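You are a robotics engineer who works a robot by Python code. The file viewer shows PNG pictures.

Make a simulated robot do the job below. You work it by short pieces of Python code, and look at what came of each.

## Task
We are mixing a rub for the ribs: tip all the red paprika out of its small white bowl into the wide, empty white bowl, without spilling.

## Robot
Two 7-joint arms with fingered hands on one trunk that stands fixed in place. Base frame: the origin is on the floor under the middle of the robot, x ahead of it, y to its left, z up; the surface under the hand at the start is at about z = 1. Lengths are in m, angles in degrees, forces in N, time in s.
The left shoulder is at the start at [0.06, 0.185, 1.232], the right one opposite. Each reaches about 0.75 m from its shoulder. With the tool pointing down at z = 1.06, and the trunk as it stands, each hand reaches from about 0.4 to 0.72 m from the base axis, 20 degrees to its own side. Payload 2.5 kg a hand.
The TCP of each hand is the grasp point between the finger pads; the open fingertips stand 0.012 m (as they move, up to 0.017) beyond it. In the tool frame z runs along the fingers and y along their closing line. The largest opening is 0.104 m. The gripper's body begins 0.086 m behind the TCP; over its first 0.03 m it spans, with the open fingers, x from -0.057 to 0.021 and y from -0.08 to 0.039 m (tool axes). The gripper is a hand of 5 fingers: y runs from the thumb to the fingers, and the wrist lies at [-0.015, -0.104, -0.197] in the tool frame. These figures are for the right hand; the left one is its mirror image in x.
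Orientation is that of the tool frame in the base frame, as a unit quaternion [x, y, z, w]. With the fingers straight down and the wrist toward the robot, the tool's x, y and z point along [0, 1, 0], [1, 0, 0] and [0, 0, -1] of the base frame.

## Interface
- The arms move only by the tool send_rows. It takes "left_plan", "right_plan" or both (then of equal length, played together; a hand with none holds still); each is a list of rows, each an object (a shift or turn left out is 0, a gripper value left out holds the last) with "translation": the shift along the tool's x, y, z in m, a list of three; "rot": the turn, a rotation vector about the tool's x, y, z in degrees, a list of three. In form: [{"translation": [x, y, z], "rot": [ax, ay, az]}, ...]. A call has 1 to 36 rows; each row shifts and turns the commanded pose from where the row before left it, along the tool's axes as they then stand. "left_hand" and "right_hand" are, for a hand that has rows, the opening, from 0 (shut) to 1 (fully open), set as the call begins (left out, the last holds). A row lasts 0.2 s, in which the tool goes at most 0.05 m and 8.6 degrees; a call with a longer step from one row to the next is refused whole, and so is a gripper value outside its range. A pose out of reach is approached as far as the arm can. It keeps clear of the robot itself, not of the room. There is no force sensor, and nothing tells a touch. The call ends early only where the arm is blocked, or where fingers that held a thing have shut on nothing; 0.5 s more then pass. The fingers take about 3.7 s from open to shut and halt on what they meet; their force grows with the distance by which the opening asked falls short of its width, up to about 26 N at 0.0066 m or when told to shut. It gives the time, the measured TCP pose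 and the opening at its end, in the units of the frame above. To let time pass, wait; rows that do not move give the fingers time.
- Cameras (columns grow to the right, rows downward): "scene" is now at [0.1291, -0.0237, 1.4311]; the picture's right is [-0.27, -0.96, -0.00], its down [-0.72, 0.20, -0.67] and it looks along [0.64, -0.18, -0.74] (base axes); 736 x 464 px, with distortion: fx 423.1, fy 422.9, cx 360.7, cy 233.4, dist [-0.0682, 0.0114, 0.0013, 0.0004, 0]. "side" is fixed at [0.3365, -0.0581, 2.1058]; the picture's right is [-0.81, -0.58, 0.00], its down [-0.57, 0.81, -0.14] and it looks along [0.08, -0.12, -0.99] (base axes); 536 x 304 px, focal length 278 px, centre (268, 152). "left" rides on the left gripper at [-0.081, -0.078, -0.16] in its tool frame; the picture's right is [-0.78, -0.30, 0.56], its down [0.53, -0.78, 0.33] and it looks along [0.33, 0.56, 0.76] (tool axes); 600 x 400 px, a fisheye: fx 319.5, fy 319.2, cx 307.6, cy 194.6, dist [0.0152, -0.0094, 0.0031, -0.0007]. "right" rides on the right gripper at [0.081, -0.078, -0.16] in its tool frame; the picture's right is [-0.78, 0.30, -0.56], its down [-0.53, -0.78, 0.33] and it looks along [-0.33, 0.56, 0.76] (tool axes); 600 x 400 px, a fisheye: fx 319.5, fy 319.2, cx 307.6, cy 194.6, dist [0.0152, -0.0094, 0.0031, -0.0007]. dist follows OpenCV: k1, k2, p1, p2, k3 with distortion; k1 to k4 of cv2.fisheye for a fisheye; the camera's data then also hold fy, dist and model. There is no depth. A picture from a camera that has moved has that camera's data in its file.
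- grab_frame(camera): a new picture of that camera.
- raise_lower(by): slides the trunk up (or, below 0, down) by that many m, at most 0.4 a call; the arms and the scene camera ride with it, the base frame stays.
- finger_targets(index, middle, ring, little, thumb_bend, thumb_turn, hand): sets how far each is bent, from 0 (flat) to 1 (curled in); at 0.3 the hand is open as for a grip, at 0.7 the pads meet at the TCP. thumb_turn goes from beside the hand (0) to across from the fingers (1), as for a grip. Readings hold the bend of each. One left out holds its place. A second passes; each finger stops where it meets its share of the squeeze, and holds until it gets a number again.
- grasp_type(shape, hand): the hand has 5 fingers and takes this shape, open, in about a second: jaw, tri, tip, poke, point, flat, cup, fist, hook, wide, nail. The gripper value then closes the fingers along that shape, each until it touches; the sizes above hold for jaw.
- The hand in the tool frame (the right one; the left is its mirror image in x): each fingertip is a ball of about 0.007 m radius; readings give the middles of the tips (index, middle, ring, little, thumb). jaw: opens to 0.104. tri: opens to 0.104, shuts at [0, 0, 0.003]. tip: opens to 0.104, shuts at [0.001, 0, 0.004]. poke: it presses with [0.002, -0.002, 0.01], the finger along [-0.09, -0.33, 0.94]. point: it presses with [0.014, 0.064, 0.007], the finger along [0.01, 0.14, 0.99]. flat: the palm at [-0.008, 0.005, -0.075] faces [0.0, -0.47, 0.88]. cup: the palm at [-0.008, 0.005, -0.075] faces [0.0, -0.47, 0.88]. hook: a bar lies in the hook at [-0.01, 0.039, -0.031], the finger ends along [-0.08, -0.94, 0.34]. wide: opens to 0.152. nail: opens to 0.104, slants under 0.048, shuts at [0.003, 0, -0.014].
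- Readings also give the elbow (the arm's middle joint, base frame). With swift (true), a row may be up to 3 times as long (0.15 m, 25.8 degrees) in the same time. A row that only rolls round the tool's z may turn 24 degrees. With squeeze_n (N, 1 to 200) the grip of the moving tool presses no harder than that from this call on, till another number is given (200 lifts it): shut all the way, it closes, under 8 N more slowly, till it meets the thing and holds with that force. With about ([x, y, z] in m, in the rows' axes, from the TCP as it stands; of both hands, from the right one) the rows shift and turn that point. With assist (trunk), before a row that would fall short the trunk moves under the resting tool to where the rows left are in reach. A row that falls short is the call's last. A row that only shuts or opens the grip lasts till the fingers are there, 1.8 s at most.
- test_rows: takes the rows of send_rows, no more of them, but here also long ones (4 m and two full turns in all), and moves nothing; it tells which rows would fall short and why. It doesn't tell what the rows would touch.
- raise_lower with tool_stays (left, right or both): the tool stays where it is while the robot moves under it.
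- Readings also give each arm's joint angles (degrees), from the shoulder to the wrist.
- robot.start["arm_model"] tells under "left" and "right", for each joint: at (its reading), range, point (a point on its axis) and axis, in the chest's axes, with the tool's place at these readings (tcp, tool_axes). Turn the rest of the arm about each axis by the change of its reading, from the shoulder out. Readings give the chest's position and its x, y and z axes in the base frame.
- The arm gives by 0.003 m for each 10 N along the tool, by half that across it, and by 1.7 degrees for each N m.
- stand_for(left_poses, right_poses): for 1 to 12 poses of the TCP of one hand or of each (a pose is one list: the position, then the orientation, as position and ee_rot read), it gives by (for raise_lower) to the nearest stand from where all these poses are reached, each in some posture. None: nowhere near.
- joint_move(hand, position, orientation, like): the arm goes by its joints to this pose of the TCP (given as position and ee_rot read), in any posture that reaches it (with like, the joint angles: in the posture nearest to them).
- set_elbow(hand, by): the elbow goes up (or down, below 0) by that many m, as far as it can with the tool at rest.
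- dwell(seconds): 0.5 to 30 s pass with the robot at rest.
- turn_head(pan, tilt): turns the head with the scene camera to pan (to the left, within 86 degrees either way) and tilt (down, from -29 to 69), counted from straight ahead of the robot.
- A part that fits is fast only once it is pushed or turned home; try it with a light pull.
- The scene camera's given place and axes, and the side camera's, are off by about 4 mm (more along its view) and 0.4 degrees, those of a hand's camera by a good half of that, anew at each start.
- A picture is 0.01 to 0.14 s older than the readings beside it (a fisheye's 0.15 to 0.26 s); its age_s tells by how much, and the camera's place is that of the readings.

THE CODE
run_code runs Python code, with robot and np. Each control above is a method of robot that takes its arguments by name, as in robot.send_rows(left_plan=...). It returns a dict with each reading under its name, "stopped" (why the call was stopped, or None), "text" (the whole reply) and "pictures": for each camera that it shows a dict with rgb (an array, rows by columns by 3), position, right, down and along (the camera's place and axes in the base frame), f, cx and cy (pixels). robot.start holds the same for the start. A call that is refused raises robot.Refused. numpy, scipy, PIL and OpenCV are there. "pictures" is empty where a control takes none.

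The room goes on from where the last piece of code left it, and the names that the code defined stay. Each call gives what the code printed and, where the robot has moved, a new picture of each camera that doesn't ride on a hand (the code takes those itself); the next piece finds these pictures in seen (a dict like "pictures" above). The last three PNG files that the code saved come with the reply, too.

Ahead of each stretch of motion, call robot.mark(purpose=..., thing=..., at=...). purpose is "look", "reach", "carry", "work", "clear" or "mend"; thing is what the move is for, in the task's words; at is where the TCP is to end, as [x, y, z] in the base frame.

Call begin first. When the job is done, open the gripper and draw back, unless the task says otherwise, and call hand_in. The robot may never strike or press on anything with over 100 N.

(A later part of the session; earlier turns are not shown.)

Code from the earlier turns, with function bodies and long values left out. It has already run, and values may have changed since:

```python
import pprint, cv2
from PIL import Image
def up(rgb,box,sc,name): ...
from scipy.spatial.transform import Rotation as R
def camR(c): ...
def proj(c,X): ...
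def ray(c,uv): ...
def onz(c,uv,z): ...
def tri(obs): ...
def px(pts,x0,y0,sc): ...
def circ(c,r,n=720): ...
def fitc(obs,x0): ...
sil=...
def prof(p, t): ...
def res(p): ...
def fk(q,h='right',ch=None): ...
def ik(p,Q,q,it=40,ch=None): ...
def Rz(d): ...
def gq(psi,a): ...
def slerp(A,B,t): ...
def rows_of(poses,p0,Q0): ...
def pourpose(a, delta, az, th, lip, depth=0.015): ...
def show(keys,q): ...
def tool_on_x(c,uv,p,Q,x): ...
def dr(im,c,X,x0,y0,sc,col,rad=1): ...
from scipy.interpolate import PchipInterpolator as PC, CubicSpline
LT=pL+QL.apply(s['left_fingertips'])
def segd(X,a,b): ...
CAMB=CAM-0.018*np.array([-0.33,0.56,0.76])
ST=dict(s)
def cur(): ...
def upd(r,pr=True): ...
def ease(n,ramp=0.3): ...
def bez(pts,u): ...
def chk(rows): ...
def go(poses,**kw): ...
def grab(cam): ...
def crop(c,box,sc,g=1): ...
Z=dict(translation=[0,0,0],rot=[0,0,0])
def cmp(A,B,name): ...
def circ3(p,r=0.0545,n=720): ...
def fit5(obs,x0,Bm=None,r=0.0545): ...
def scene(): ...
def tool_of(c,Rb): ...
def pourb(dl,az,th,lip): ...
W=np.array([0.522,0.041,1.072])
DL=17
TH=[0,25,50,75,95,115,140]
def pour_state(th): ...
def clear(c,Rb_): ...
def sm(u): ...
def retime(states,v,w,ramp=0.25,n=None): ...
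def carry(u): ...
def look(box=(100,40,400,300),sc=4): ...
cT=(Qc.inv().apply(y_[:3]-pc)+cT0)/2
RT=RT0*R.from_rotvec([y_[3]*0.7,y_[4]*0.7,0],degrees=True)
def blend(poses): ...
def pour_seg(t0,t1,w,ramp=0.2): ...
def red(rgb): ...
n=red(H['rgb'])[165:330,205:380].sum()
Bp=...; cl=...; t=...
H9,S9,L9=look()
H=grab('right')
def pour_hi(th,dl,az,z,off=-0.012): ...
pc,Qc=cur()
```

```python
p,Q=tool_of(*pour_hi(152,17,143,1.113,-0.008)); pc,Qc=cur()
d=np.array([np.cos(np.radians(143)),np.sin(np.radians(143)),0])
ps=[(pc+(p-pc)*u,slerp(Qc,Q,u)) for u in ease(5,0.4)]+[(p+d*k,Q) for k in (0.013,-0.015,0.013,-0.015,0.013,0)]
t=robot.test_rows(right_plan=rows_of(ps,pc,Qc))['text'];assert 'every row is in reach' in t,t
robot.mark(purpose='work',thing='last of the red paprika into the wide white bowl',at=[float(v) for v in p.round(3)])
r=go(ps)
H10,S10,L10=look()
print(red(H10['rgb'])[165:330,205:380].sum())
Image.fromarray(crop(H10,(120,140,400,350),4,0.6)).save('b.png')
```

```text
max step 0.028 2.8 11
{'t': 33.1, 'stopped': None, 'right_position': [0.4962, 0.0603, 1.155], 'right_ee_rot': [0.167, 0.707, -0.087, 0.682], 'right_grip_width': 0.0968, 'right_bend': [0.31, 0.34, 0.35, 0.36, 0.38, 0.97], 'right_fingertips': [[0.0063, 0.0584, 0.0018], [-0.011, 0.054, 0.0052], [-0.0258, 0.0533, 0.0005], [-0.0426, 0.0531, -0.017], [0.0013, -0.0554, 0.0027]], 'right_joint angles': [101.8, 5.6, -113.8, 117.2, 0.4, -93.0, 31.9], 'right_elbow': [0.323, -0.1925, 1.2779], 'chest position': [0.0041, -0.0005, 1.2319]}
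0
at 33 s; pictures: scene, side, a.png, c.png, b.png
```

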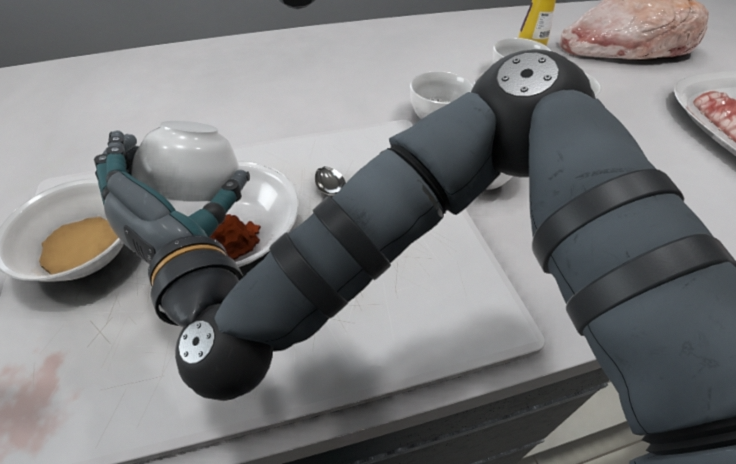

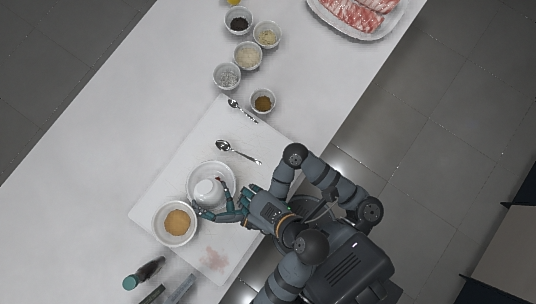

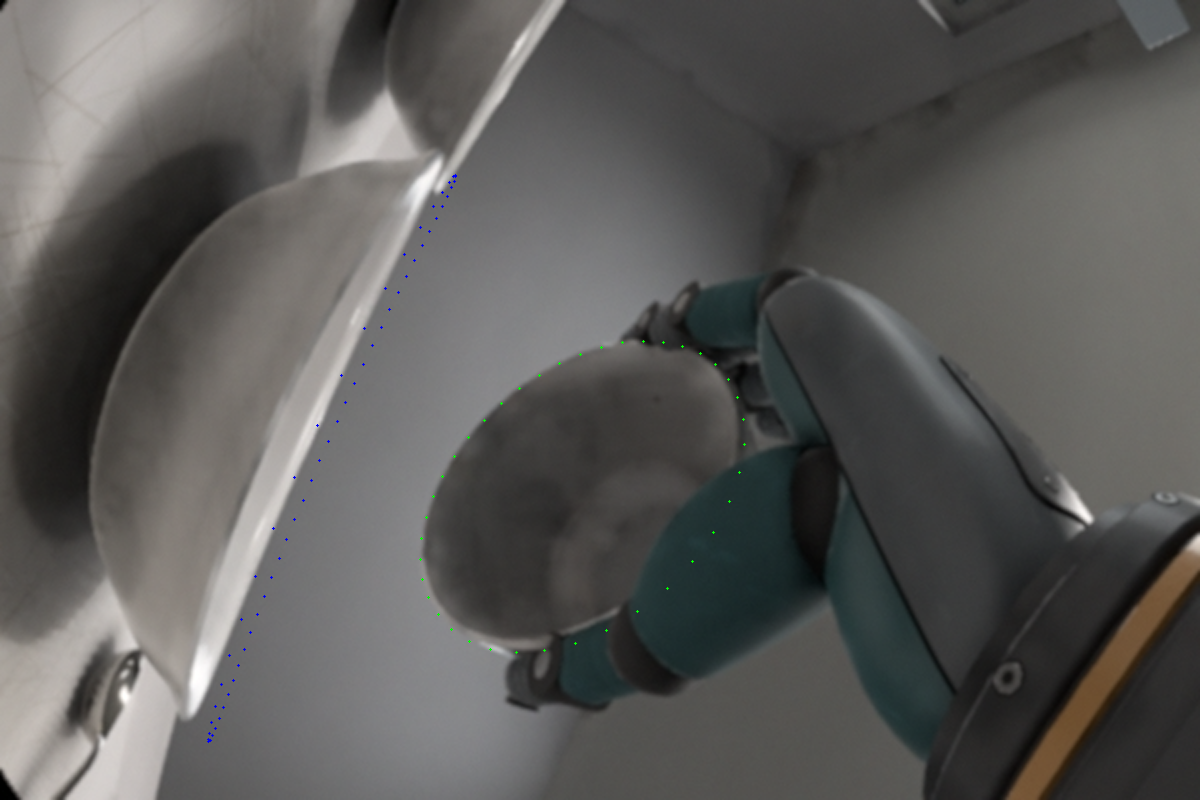

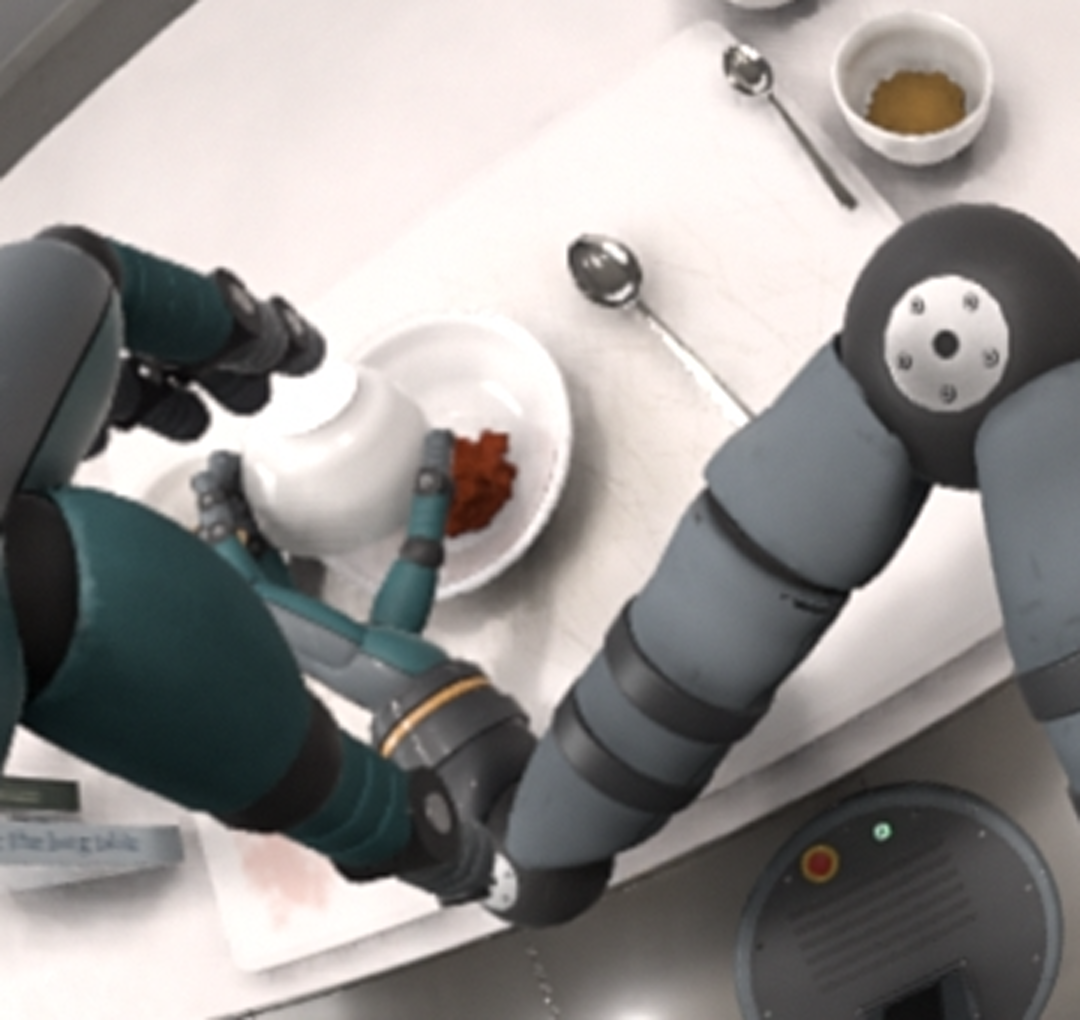

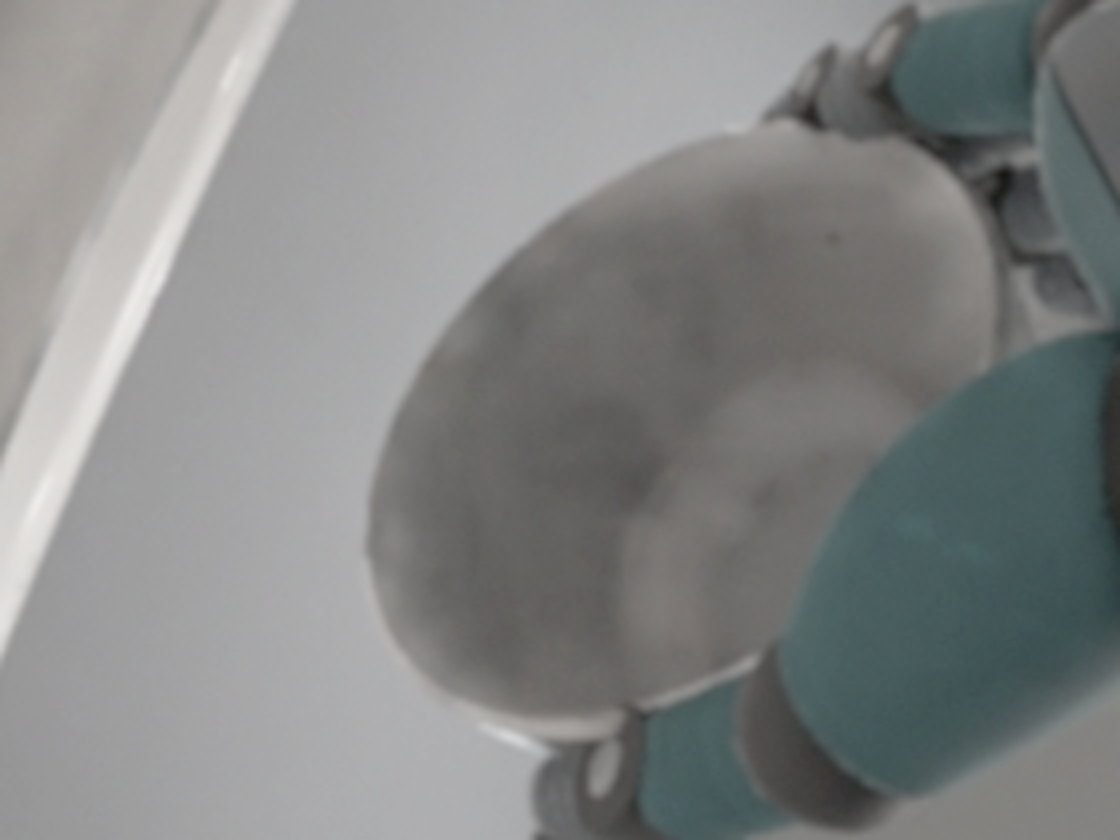

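```python
pc,Qc=cur(); cc=pc+Qc.apply(cT); Rc=Qc*RT
HOME=np.array([0.484,-0.5257,1.0608]); cE=HOME+[0,0,0.014]
Rn=pour_hi(152,17,143,1.113)[1]; dR=(Rc*Rn.inv()).as_rotvec()
U=[0,0.2,0.4,0.55,0.7,0.85,0.94,1]
fx=PC(U,[cc[0],0.524,0.538,0.53,0.51,0.49,0.4845,cE[0]])
fy=PC(U,[cc[1],0.025,-0.06,-0.17,-0.315,-0.46,-0.518,cE[1]])
fzz=PC(U,[cc[2],1.143,1.15,1.155,1.155,1.14,1.11,cE[2]])
fth=PC(U,[152,104,56,24,4,0,0,0]); fa=PC(U,[143,130,114,99,81,64,57.5,57])
def back(u):
    return np.array([fx(u),fy(u),fzz(u)]),R.from_rotvec(dR*(1-sm(u/0.3)))*Rz(float(fa(u)))*R.from_euler('y',float(fth(u)),degrees=True)*Rz(-DL)
C_=retime([back(u) for u in np.linspace(0,1,200)],0.036,8.0,0.18)
q=np.array(ST['right_joint angles'])
for p,Q in C_:
    q,e=ik(p,Q,q); pts=fk(q)[2]; c=p+Q.apply(cT); Rr=Q*RT; cb=p+Q.apply(CAMB)
    print(c.round(3),np.round(clear(c,Rr),3),'L %.3f %.3f'%(segd(LT,pts[3],pts[5])-0.052,np.linalg.norm(LT-cb,axis=1).min()-0.035),q.round(0),pts[3].round(2))
chk(rows_of(C_,pc,Qc))
print(robot.test_rows(right_plan=rows_of(C_[:36],pc,Qc))['text'])
```

```text
[0.493 0.064 1.139] [0.062 0.071 0.305 0.031] L 0.122 0.299 [ 102.    6. -113.  117.    1.  -92.   32.] [ 0.33 -0.2   1.28]
[0.495 0.063 1.139] [0.061 0.072 0.303 0.038] L 0.120 0.294 [ 102.    7. -112.  116.    3.  -91.   33.] [ 0.33 -0.2   1.28]
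[0.498 0.061 1.139] [0.061 0.071 0.3   0.049] L 0.117 0.285 [ 101.    8. -109.  116.    6.  -89.   33.] [ 0.33 -0.21  1.28]
[0.502 0.058 1.14 ] [0.06  0.069 0.295 0.063] L 0.113 0.272 [ 101.   10. -106.  115.   10.  -87.   34.] [ 0.33 -0.21  1.28]
[0.507 0.053 1.14 ] [0.058 0.066 0.29  0.081] L 0.108 0.257 [ 101.   12. -102.  114.   15.  -85.   35.] [ 0.33 -0.22  1.28]
[0.512 0.047 1.141] [0.055 0.062 0.283 0.101] L 0.102 0.238 [100.  15. -99. 113.  20. -83.  36.] [ 0.32 -0.23  1.28]
[0.517 0.041 1.142] [0.052 0.058 0.276 0.122] L 0.092 0.217 [ 99.  17. -95. 111.  25. -80.  37.] [ 0.32 -0.25  1.27]
[0.521 0.033 1.142] [0.046 0.054 0.268 0.142] L 0.078 0.196 [ 99.  20. -92. 110.  30. -78.  38.] [ 0.32 -0.26  1.27]
[0.524 0.025 1.143] [0.039 0.05  0.259 0.162] L 0.064 0.174 [ 98.  22. -89. 108.  35. -76.  39.] [ 0.32 -0.27  1.27]
[0.527 0.016 1.144] [0.032 0.047 0.25  0.18 ] L 0.051 0.152 [ 97.  25. -86. 107.  39. -74.  40.] [ 0.31 -0.28  1.26]
[0.53  0.006 1.145] [0.026 0.044 0.24  0.198] L 0.044 0.130 [ 96.  28. -83. 106.  44. -72.  42.] [ 0.31 -0.29  1.26]
[ 0.532 -0.005  1.146] [0.02  0.043 0.229 0.214] L 0.042 0.109 [ 94.  31. -81. 105.  48. -70.  43.] [ 0.3  -0.31  1.25]
[ 0.535 -0.018  1.147] [0.016 0.044 0.217 0.228] L 0.049 0.090 [ 93.  34. -78. 104.  52. -68.  44.] [ 0.29 -0.32  1.25]
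[ 0.536 -0.031  1.148] [0.014 0.047 0.205 0.241] L 0.063 0.074 [ 91.  38. -76. 104.  56. -65.  45.] [ 0.29 -0.34  1.24]
[ 0.538 -0.046  1.149] [0.015 0.051 0.192 0.251] L 0.082 0.064 [ 89.  42. -74. 103.  60. -63.  46.] [ 0.28 -0.35  1.23]
[ 0.538 -0.061  1.15 ] [0.018 0.058 0.178 0.259] L 0.104 0.059 [ 87.  45. -72. 103.  63. -60.  48.] [ 0.26 -0.36  1.23]
[ 0.538 -0.078  1.151] [0.025 0.067 0.163 0.266] L 0.128 0.063 [ 85.  49. -70. 103.  67. -57.  49.] [ 0.25 -0.38  1.22]
[ 0.536 -0.096  1.152] [0.035 0.078 0.147 0.27 ] L 0.154 0.076 [ 82.  54. -68. 103.  71. -54.  50.] [ 0.24 -0.39  1.22]
[ 0.535 -0.116  1.153] [0.048 0.091 0.13  0.272] L 0.180 0.097 [ 80.  58. -66. 104.  75. -50.  51.] [ 0.22 -0.4   1.21]
[ 0.533 -0.138  1.154] [0.064 0.106 0.112 0.273] L 0.207 0.121 [ 77.  63. -65. 104.  79. -46.  51.] [ 0.2  -0.42  1.21]
[ 0.531 -0.16   1.155] [0.082 0.122 0.094 0.272] L 0.234 0.149 [ 74.  67. -64. 104.  84. -42.  51.] [ 0.18 -0.43  1.21]
[ 0.528 -0.185  1.155] [0.102 0.141 0.074 0.269] L 0.261 0.177 [ 71.  72. -63. 104.  89. -38.  51.] [ 0.16 -0.44  1.21]
[ 0.525 -0.21   1.155] [0.124 0.16  0.059 0.265] L 0.287 0.206 [ 68.  76. -62. 104.  95. -33.  49.] [ 0.14 -0.44  1.21]
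[ 0.522 -0.237  1.155] [0.148 0.181 0.048 0.261] L 0.313 0.235 [ 65.  81. -62. 103. 102. -29.  46.] [ 0.12 -0.45  1.21]
[ 0.517 -0.264  1.155] [0.173 0.203 0.041 0.256] L 0.338 0.264 [ 61.  85. -61. 102. 111. -25.  40.] [ 0.1  -0.45  1.22]
[ 0.513 -0.293  1.155] [0.2   0.227 0.038 0.252] L 0.362 0.292 [ 58.  88. -61. 101. 122. -21.  33.] [ 0.09 -0.45  1.23]
[ 0.509 -0.323  1.155] [0.229 0.252 0.037 0.25 ] L 0.384 0.318 [ 57.  92. -62. 100. 132. -19.  25.] [ 0.07 -0.46  1.23]
[ 0.504 -0.354  1.154] [0.258 0.278 0.037 0.247] L 0.402 0.342 [ 57.  95. -65.  98. 143. -18.  16.] [ 0.06 -0.46  1.24]
[ 0.5   -0.385  1.151] [0.288 0.305 0.035 0.243] L 0.415 0.367 [ 59.  97. -69.  95. 153. -17.   8.] [ 0.05 -0.46  1.24]
[ 0.496 -0.415  1.148] [0.317 0.331 0.039 0.238] L 0.426 0.391 [ 61.  98. -73.  92. 161. -17.   1.] [ 0.05 -0.46  1.25]
[ 0.492 -0.446  1.143] [0.347 0.358 0.052 0.232] L 0.436 0.415 [ 73.  98. -85.  89. 162. -18.  -1.] [ 0.04 -0.46  1.24]
[ 0.488 -0.475  1.136] [0.375 0.383 0.07  0.225] L 0.443 0.436 [ 83.  98. -95.  85. 162. -19.  -2.] [ 0.04 -0.45  1.23]
[ 0.486 -0.501  1.125] [0.398 0.405 0.088 0.215] L 0.448 0.456 [  97.   98. -109.   81.  162.  -19.   -3.] [ 0.04 -0.45  1.22]
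[ 0.484 -0.518  1.109] [0.414 0.421 0.099 0.199] L 0.451 0.473 [ 116.   99. -128.   77.  162.  -20.   -5.] [ 0.04 -0.45  1.21]
[ 0.484 -0.524  1.091] [0.419 0.426 0.101 0.18 ] L 0.454 0.483 [ 134.  100. -145.   74.  162.  -21.   -8.] [ 0.05 -0.45  1.2 ]
[ 0.484 -0.526  1.079] [0.42  0.428 0.101 0.168] L 0.455 0.489 [ 139.  101. -145.   74.  162.  -21.  -12.] [ 0.05 -0.45  1.19]
[ 0.484 -0.526  1.075] [0.42  0.428 0.1   0.164] L 0.455 0.490 [ 140.  101. -145.   73.  162.  -21.  -12.] [ 0.05 -0.45  1.19]
max step 0.0311 7.5 37
every row is in reach
right fingertips at the last pose, as now bent (base frame): [[0.524, -0.569, 1.07], [0.518, -0.568, 1.053], [0.509, -0.575, 1.04], [0.493, -0.59, 1.032], [0.449, -0.483, 1.06]]
at 33 s; pictures: scene, side
```

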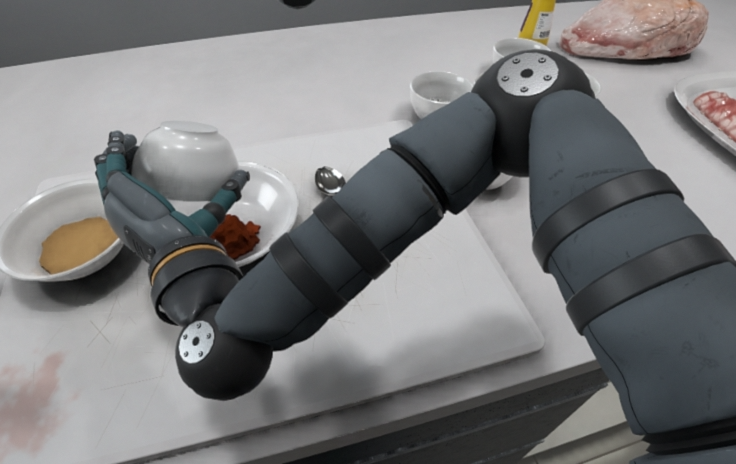

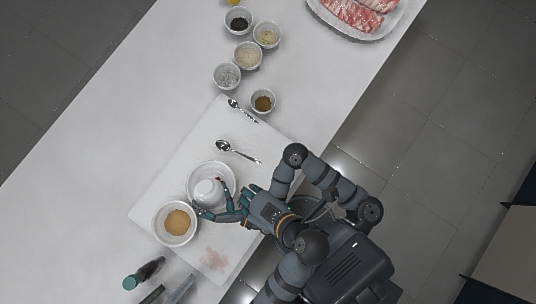

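```python
fzz=PC(U,[cc[2],1.145,1.154,1.158,1.157,1.14,1.11,cE[2]])
for ye in (26,30,34,40,46):
    k=ye-40
    fa=PC(U,[143,131,116,100+0.1*k,81+0.5*k,64+0.9*k,57.5+k,57+k])
    C_=retime([back(u) for u in np.linspace(0,1,200)],0.036,8.0,0.18,n=36)
    q=np.array(ST['right_joint angles']);qs=[]
    for p,Q in C_:
        q,e=ik(p,Q,q);qs.append(q)
    qs=np.array(qs);print(ye,qs[-1].round(0),fk(q)[2][3].round(2),'q5',qs[-12::2,4].round(0),'q6',qs[-12::2,5].round(0),np.abs(np.diff(qs,axis=0)).max().round(1))
```

```text
26 [ 125.  103. -140.   89.   19.   -5.  138.] [ 0.03 -0.45  1.19] q5 [95. 89. 66. 48. 33. 20.] q6 [-17. -10.  -6.  -7.  -7.  -5.] 14.5
30 [ 129.  103. -142.   85.  132.   -4.   23.] [ 0.03 -0.45  1.19] q5 [103. 110. 118. 123. 127. 132.] q6 [-18. -11.  -6.  -3.  -2.  -4.] 23.6
34 [ 131.  102. -145.   80.  162.  -10.   -7.] [ 0.04 -0.45  1.19] q5 [111. 126. 142. 152. 162. 162.] q6 [-20. -14. -10.  -9.  -9. -10.] 21.1
40 [ 140.  101. -145.   73.  162.  -21.  -12.] [ 0.05 -0.45  1.19] q5 [118. 139. 158. 162. 162. 162.] q6 [-23. -18. -17. -19. -20. -21.] 19.3
46 [ 144.   98. -145.   67.  162.  -30.  -19.] [ 0.06 -0.45  1.2 ] q5 [124. 146. 162. 162. 162. 162.] q6 [-26. -24. -25. -29. -31. -30.] 20.5
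at 33 s; pictures: none, as the robot has not moved
```

```python
fa=PC(U,[143,131,116,100,81,64,57.5,57])
C_=retime([back(u) for u in np.linspace(0,1,200)],0.036,8.0,0.18,n=36)
print(np.min([clear(p+Q.apply(cT),Q*RT) for p,Q in C_],0).round(3))
t=robot.test_rows(right_plan=rows_of(C_[2:]+[(C_[-1][0]-[0,0,0.008],C_[-1][1]),(C_[-1][0]-[0,0,0.016],C_[-1][1])],*cur()))['text'];print(t)
assert 'every row is in reach' in t
robot.mark(purpose='carry',thing='emptied small white paprika bowl',at=[float(v) for v in (C_[-1][0]-[0,0,0.014]).round(3)])
r=go(C_)
H11=grab('right');S11=scene()
up(H11['rgb'],(150,100,500,400),3,'a.png')
up(S11['rgb'],(550,100,736,240),6,'b.png')
up(S11['rgb'],(0,120,420,400),3,'c.png')
```

```text
[0.018 0.047 0.036 0.031]
every row is in reach
right fingertips at the last pose, as now bent (base frame): [[0.525, -0.569, 1.049], [0.519, -0.569, 1.032], [0.51, -0.576, 1.019], [0.493, -0.59, 1.011], [0.449, -0.483, 1.039]]
max step 0.0321 7.71 36
{'t': 42.0, 'stopped': None, 'right_position': [0.4833, -0.5277, 1.0586], 'right_ee_rot': [0.783, 0.299, 0.517, -0.171], 'right_grip_width': 0.0965, 'right_bend': [0.31, 0.34, 0.35, 0.36, 0.38, 0.97], 'right_fingertips': [[0.0063, 0.0584, 0.0018], [-0.0104, 0.0542, 0.0046], [-0.0258, 0.0533, 0.0005], [-0.0426, 0.0531, -0.017], [-0.0008, -0.0564, 0.0017]], 'right_joint angles': [7.0, 45.5, 41.2, 73.1, 80.9, -56.4, 21.6], 'right_elbow': [0.0955, -0.3859, 1.0579], 'chest position': [0.0029, -0.0048, 1.2313]}
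at 42 s; pictures: scene, side, a.png, b.png, c.png
```

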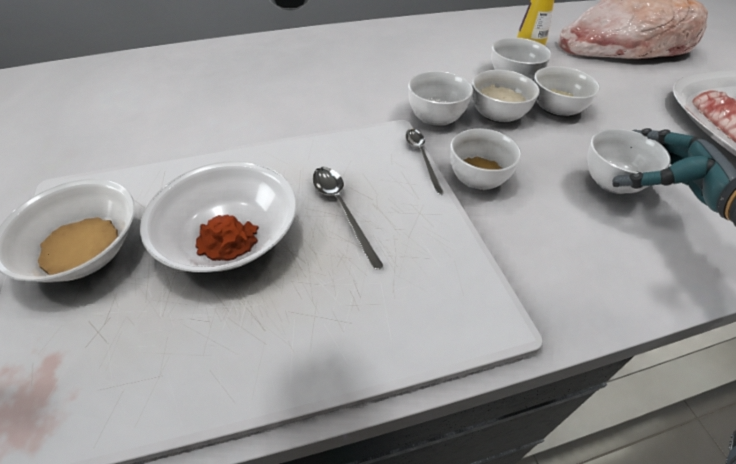

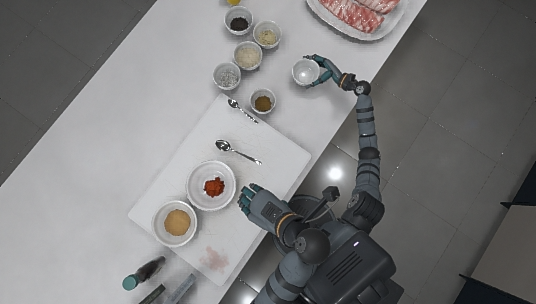

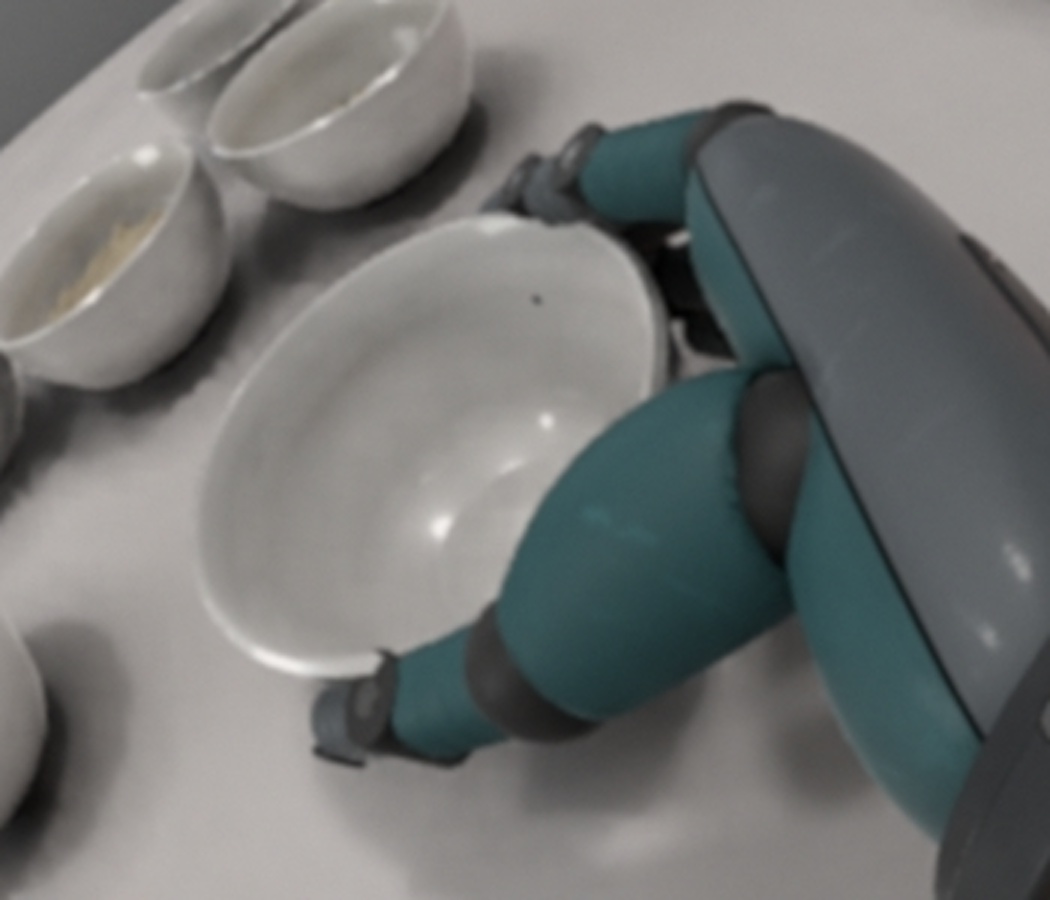

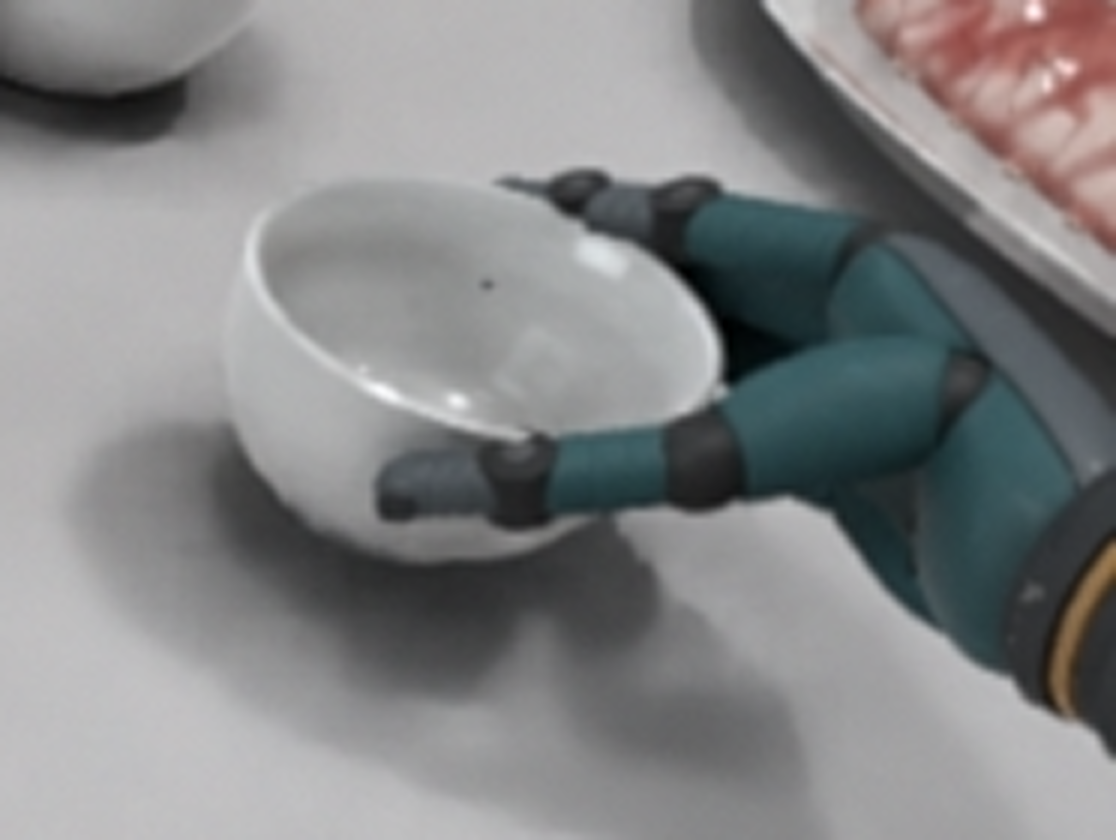

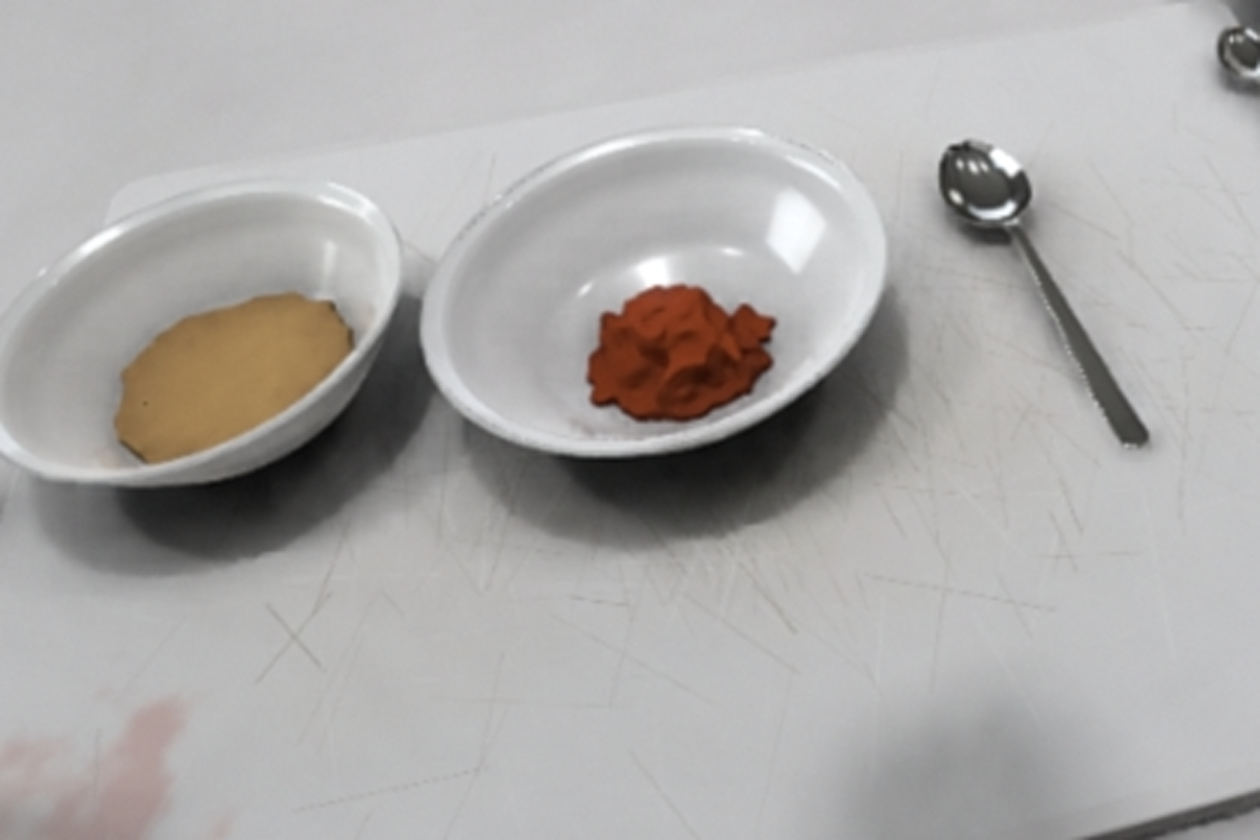

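```python
h11=px([(194,530),(207,445),(243,375),(320,292),(410,238),(495,213),(585,226),(632,260),(655,330),(650,390),(203,595),(236,643),(290,673),(350,677)],150,100,3)
s11=px([(242,255),(262,212),(320,183),(410,177),(510,194),(620,235),(690,290),(724,355),(708,403),(258,305),(315,365),(390,405),(490,438)],550,100,6)
y_,e=fit5([(H11,h11),(S11,s11)],np.r_[cE,0,0]);print(y_.round(4),e.std())
pc,Qc=cur(); dz=y_[2]-1.0605; print(dz)
assert 0.008<dz<0.02 and np.abs(y_[3:]).max()<6
Rfit=Rz(40)*R.from_rotvec([y_[3],y_[4],0],degrees=True); dRr=Rz(40)*Rfit.inv()
Qd=dRr*Qc; pd=y_[:3]-[0,0,dz]+dRr.apply(pc-y_[:3]); print(pd,(pd+Qd.apply(ST['right_fingertips'])).round(3))
robot.mark(purpose='carry',thing='emptied small white paprika bowl',at=[float(v) for v in pd.round(3)])
r=go([(pc+(pd-pc)*u,slerp(Qc,Qd,u)) for u in ease(5,0.45)])
H12=grab('right');S12=scene()
up(H12['rgb'],(150,100,500,400),3,'a.png')
im=crop(S12,(550,100,736,240),6); dr(im,S12,circ([0.4838,-0.5269,1.0603],0.0545,60),550,100,6,(0,255,0),2)
for u in (sil-[550,100]+0.5)*6: cv2.circle(im,(int(u[0]),int(u[1])),2,(255,0,0),-1)
Image.fromarray(im).save('b.png')
cmp(H11,H12,'c.png')
```

```text
[ 0.4883 -0.5252  1.0745 -1.2691  1.4844] 1.0008571464624467
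0.013998342874895542
[ 0.48338948 -0.52716369  1.04449768] [[ 0.524 -0.569  1.051]
 [ 0.519 -0.569  1.034]
 [ 0.511 -0.574  1.022]
 [ 0.494 -0.589  1.013]
 [ 0.448 -0.483  1.042]]
max step 0.0042 0.58 5
{'t': 43.2, 'stopped': None, 'right_position': [0.4833, -0.5275, 1.0463], 'right_ee_rot': [0.78, 0.29, 0.525, -0.182], 'right_grip_width': 0.0965, 'right_bend': [0.31, 0.34, 0.35, 0.36, 0.38, 0.97], 'right_fingertips': [[0.0063, 0.0584, 0.0018], [-0.0104, 0.0542, 0.0046], [-0.0258, 0.0533, 0.0005], [-0.0426, 0.0531, -0.017], [-0.0008, -0.0564, 0.0017]], 'right_joint angles': [7.2, 43.9, 41.5, 71.3, 82.0, -56.0, 19.8], 'right_elbow': [0.0971, -0.383, 1.0517], 'chest position': [0.0028, -0.0047, 1.2314]}
at 43 s; pictures: scene, side, a.png, b.png, c.png
```

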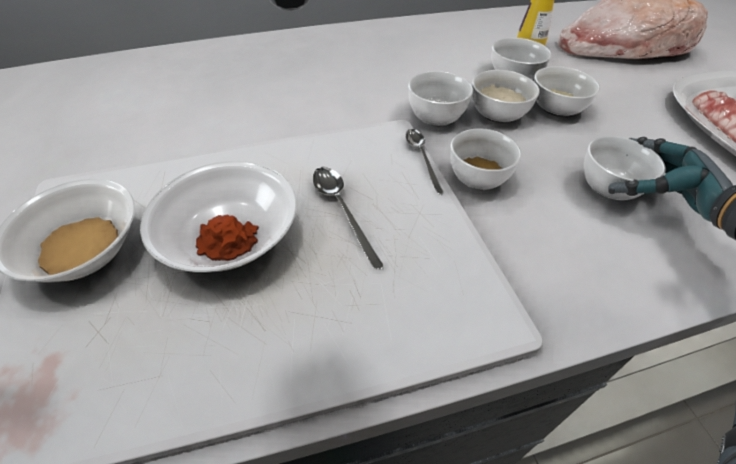

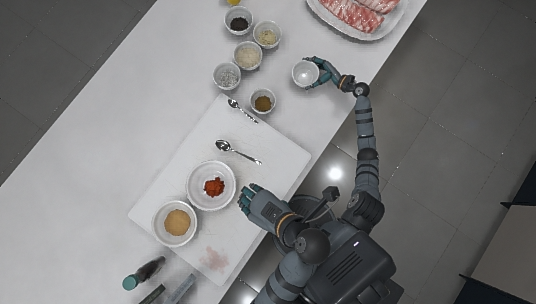

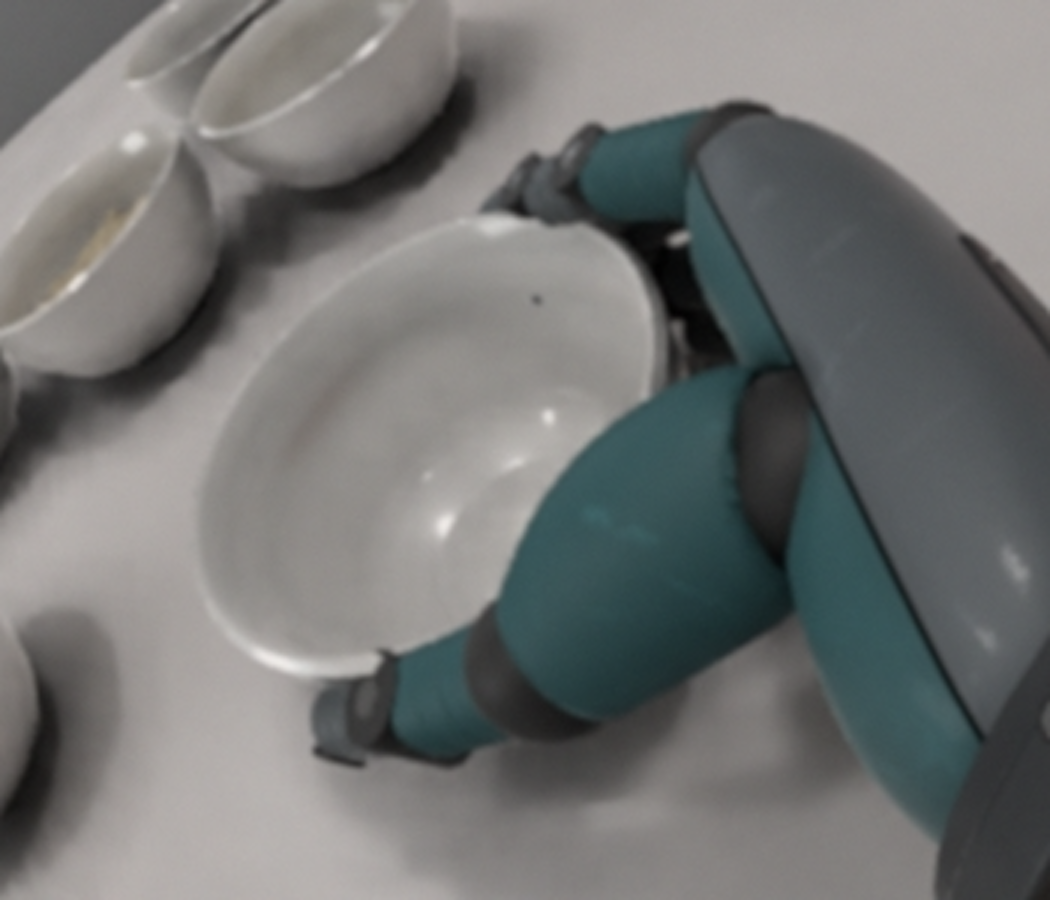

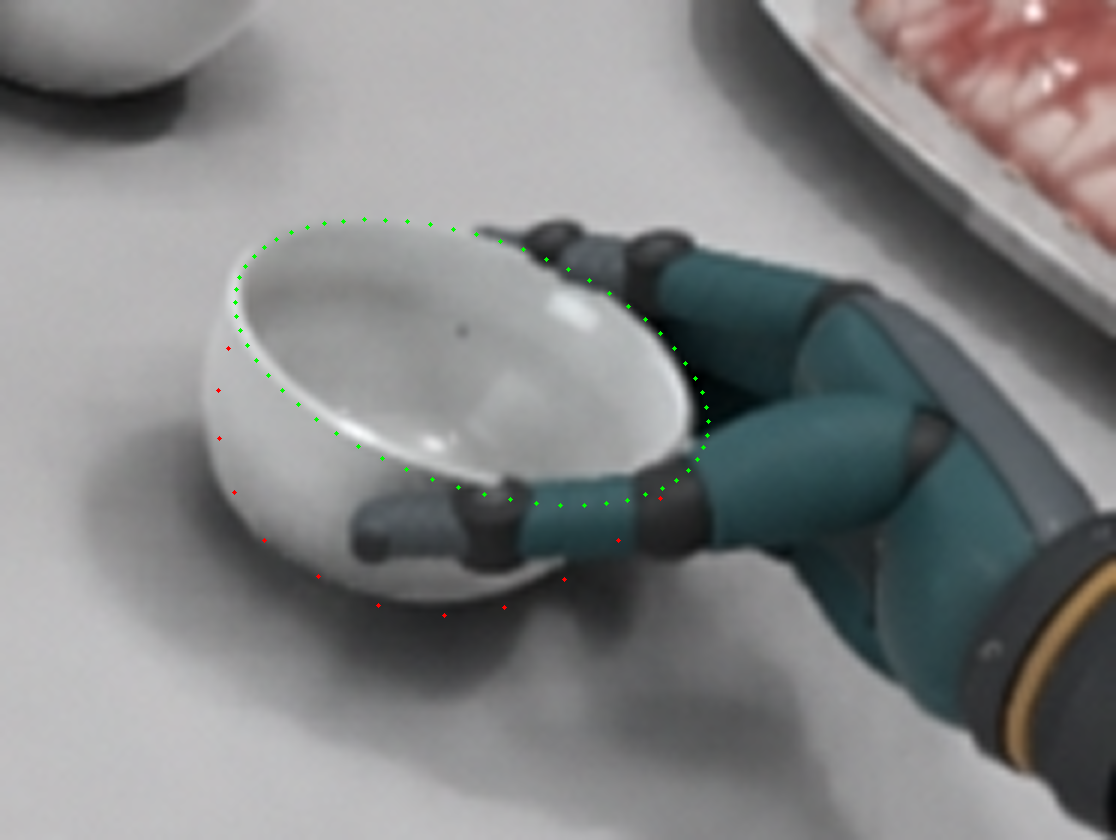

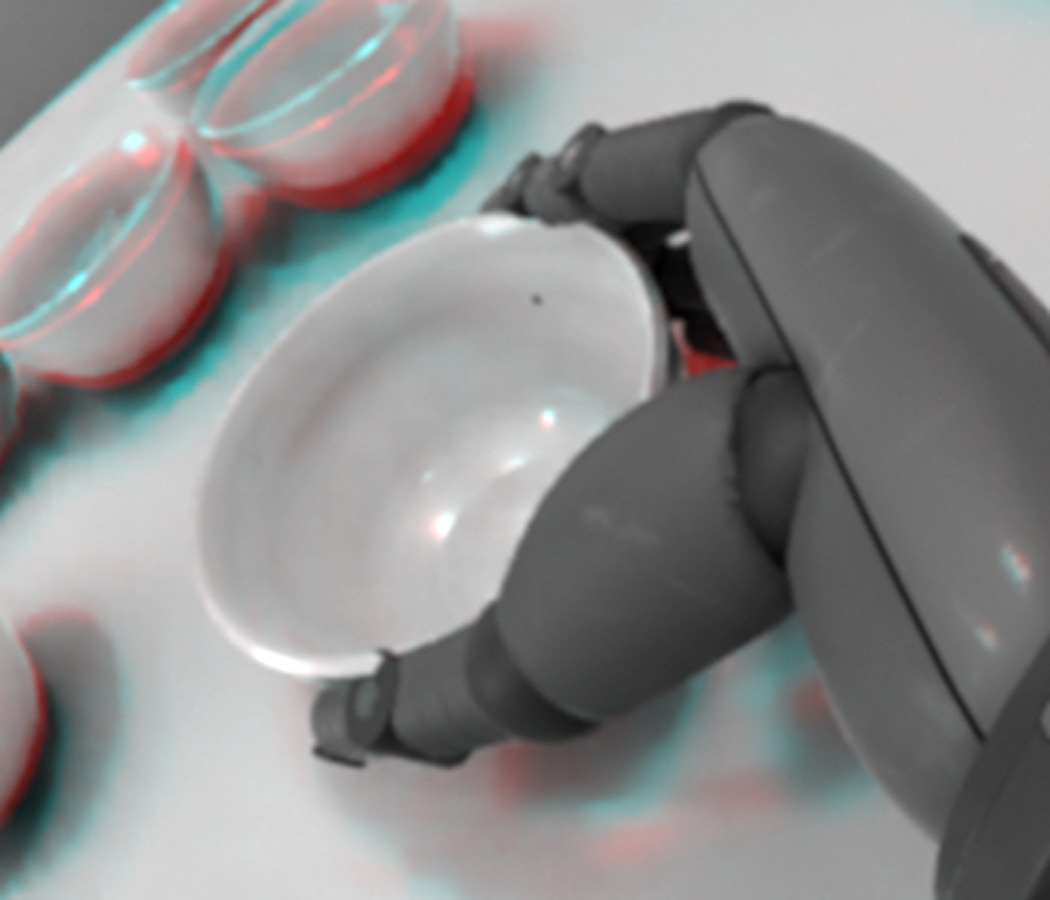

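```python
pc,Qc=cur()
r=go([(pc-[0,0,0.001],Qc),(pc-[0,0,0.002],Qc)])
robot.mark(purpose='clear',thing='emptied small white paprika bowl',at=[float(v) for v in cur()[0].round(3)])
r=upd(robot.send_rows(right_plan=[Z],right_hand=1.0))
H13=grab('right');S13=scene()
up(H13['rgb'],(150,100,500,400),3,'a.png')
up(S13['rgb'],(550,100,736,240),6,'b.png')
up(grab('side')['rgb'],(275,40,355,110),12,'c.png')
```

```text
max step 0.001 0.0 2
{'t': 43.8, 'stopped': None, 'right_position': [0.4833, -0.5278, 1.0453], 'right_ee_rot': [0.778, 0.29, 0.527, -0.181], 'right_grip_width': 0.0964, 'right_bend': [0.31, 0.34, 0.35, 0.36, 0.38, 0.97], 'right_fingertips': [[0.0063, 0.0584, 0.0018], [-0.0099, 0.0538, 0.0045], [-0.0258, 0.0533, 0.0005], [-0.0426, 0.0531, -0.017], [0.0011, -0.0556, 0.0022]], 'right_joint angles': [7.5, 43.9, 41.4, 70.7, 82.1, -55.8, 19.2], 'right_elbow': [0.101, -0.3813, 1.0511], 'chest position': [0.0014, -0.0028, 1.2322]}
{'t': 45.4, 'stopped': None, 'right_position': [0.4835, -0.5259, 1.0414], 'right_ee_rot': [0.78, 0.288, 0.525, -0.182], 'right_grip_width': 0.1515, 'right_bend': [0.14, 0.16, 0.13, 0.0, 0.0, 1.0], 'right_fingertips': [[0.0051, 0.0829, -0.0144], [-0.0117, 0.0826, -0.0137], [-0.0283, 0.0841, -0.017], [-0.0449, 0.0773, -0.0361], [0.0002, -0.0837, -0.0151]], 'right_joint angles': [7.3, 43.7, 41.4, 70.9, 82.0, -55.9, 19.4], 'right_elbow': [0.0986, -0.3822, 1.0485], 'chest position': [0.002, -0.0027, 1.2324]}
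at 45 s; pictures: scene, side, a.png, b.png, c.png
```

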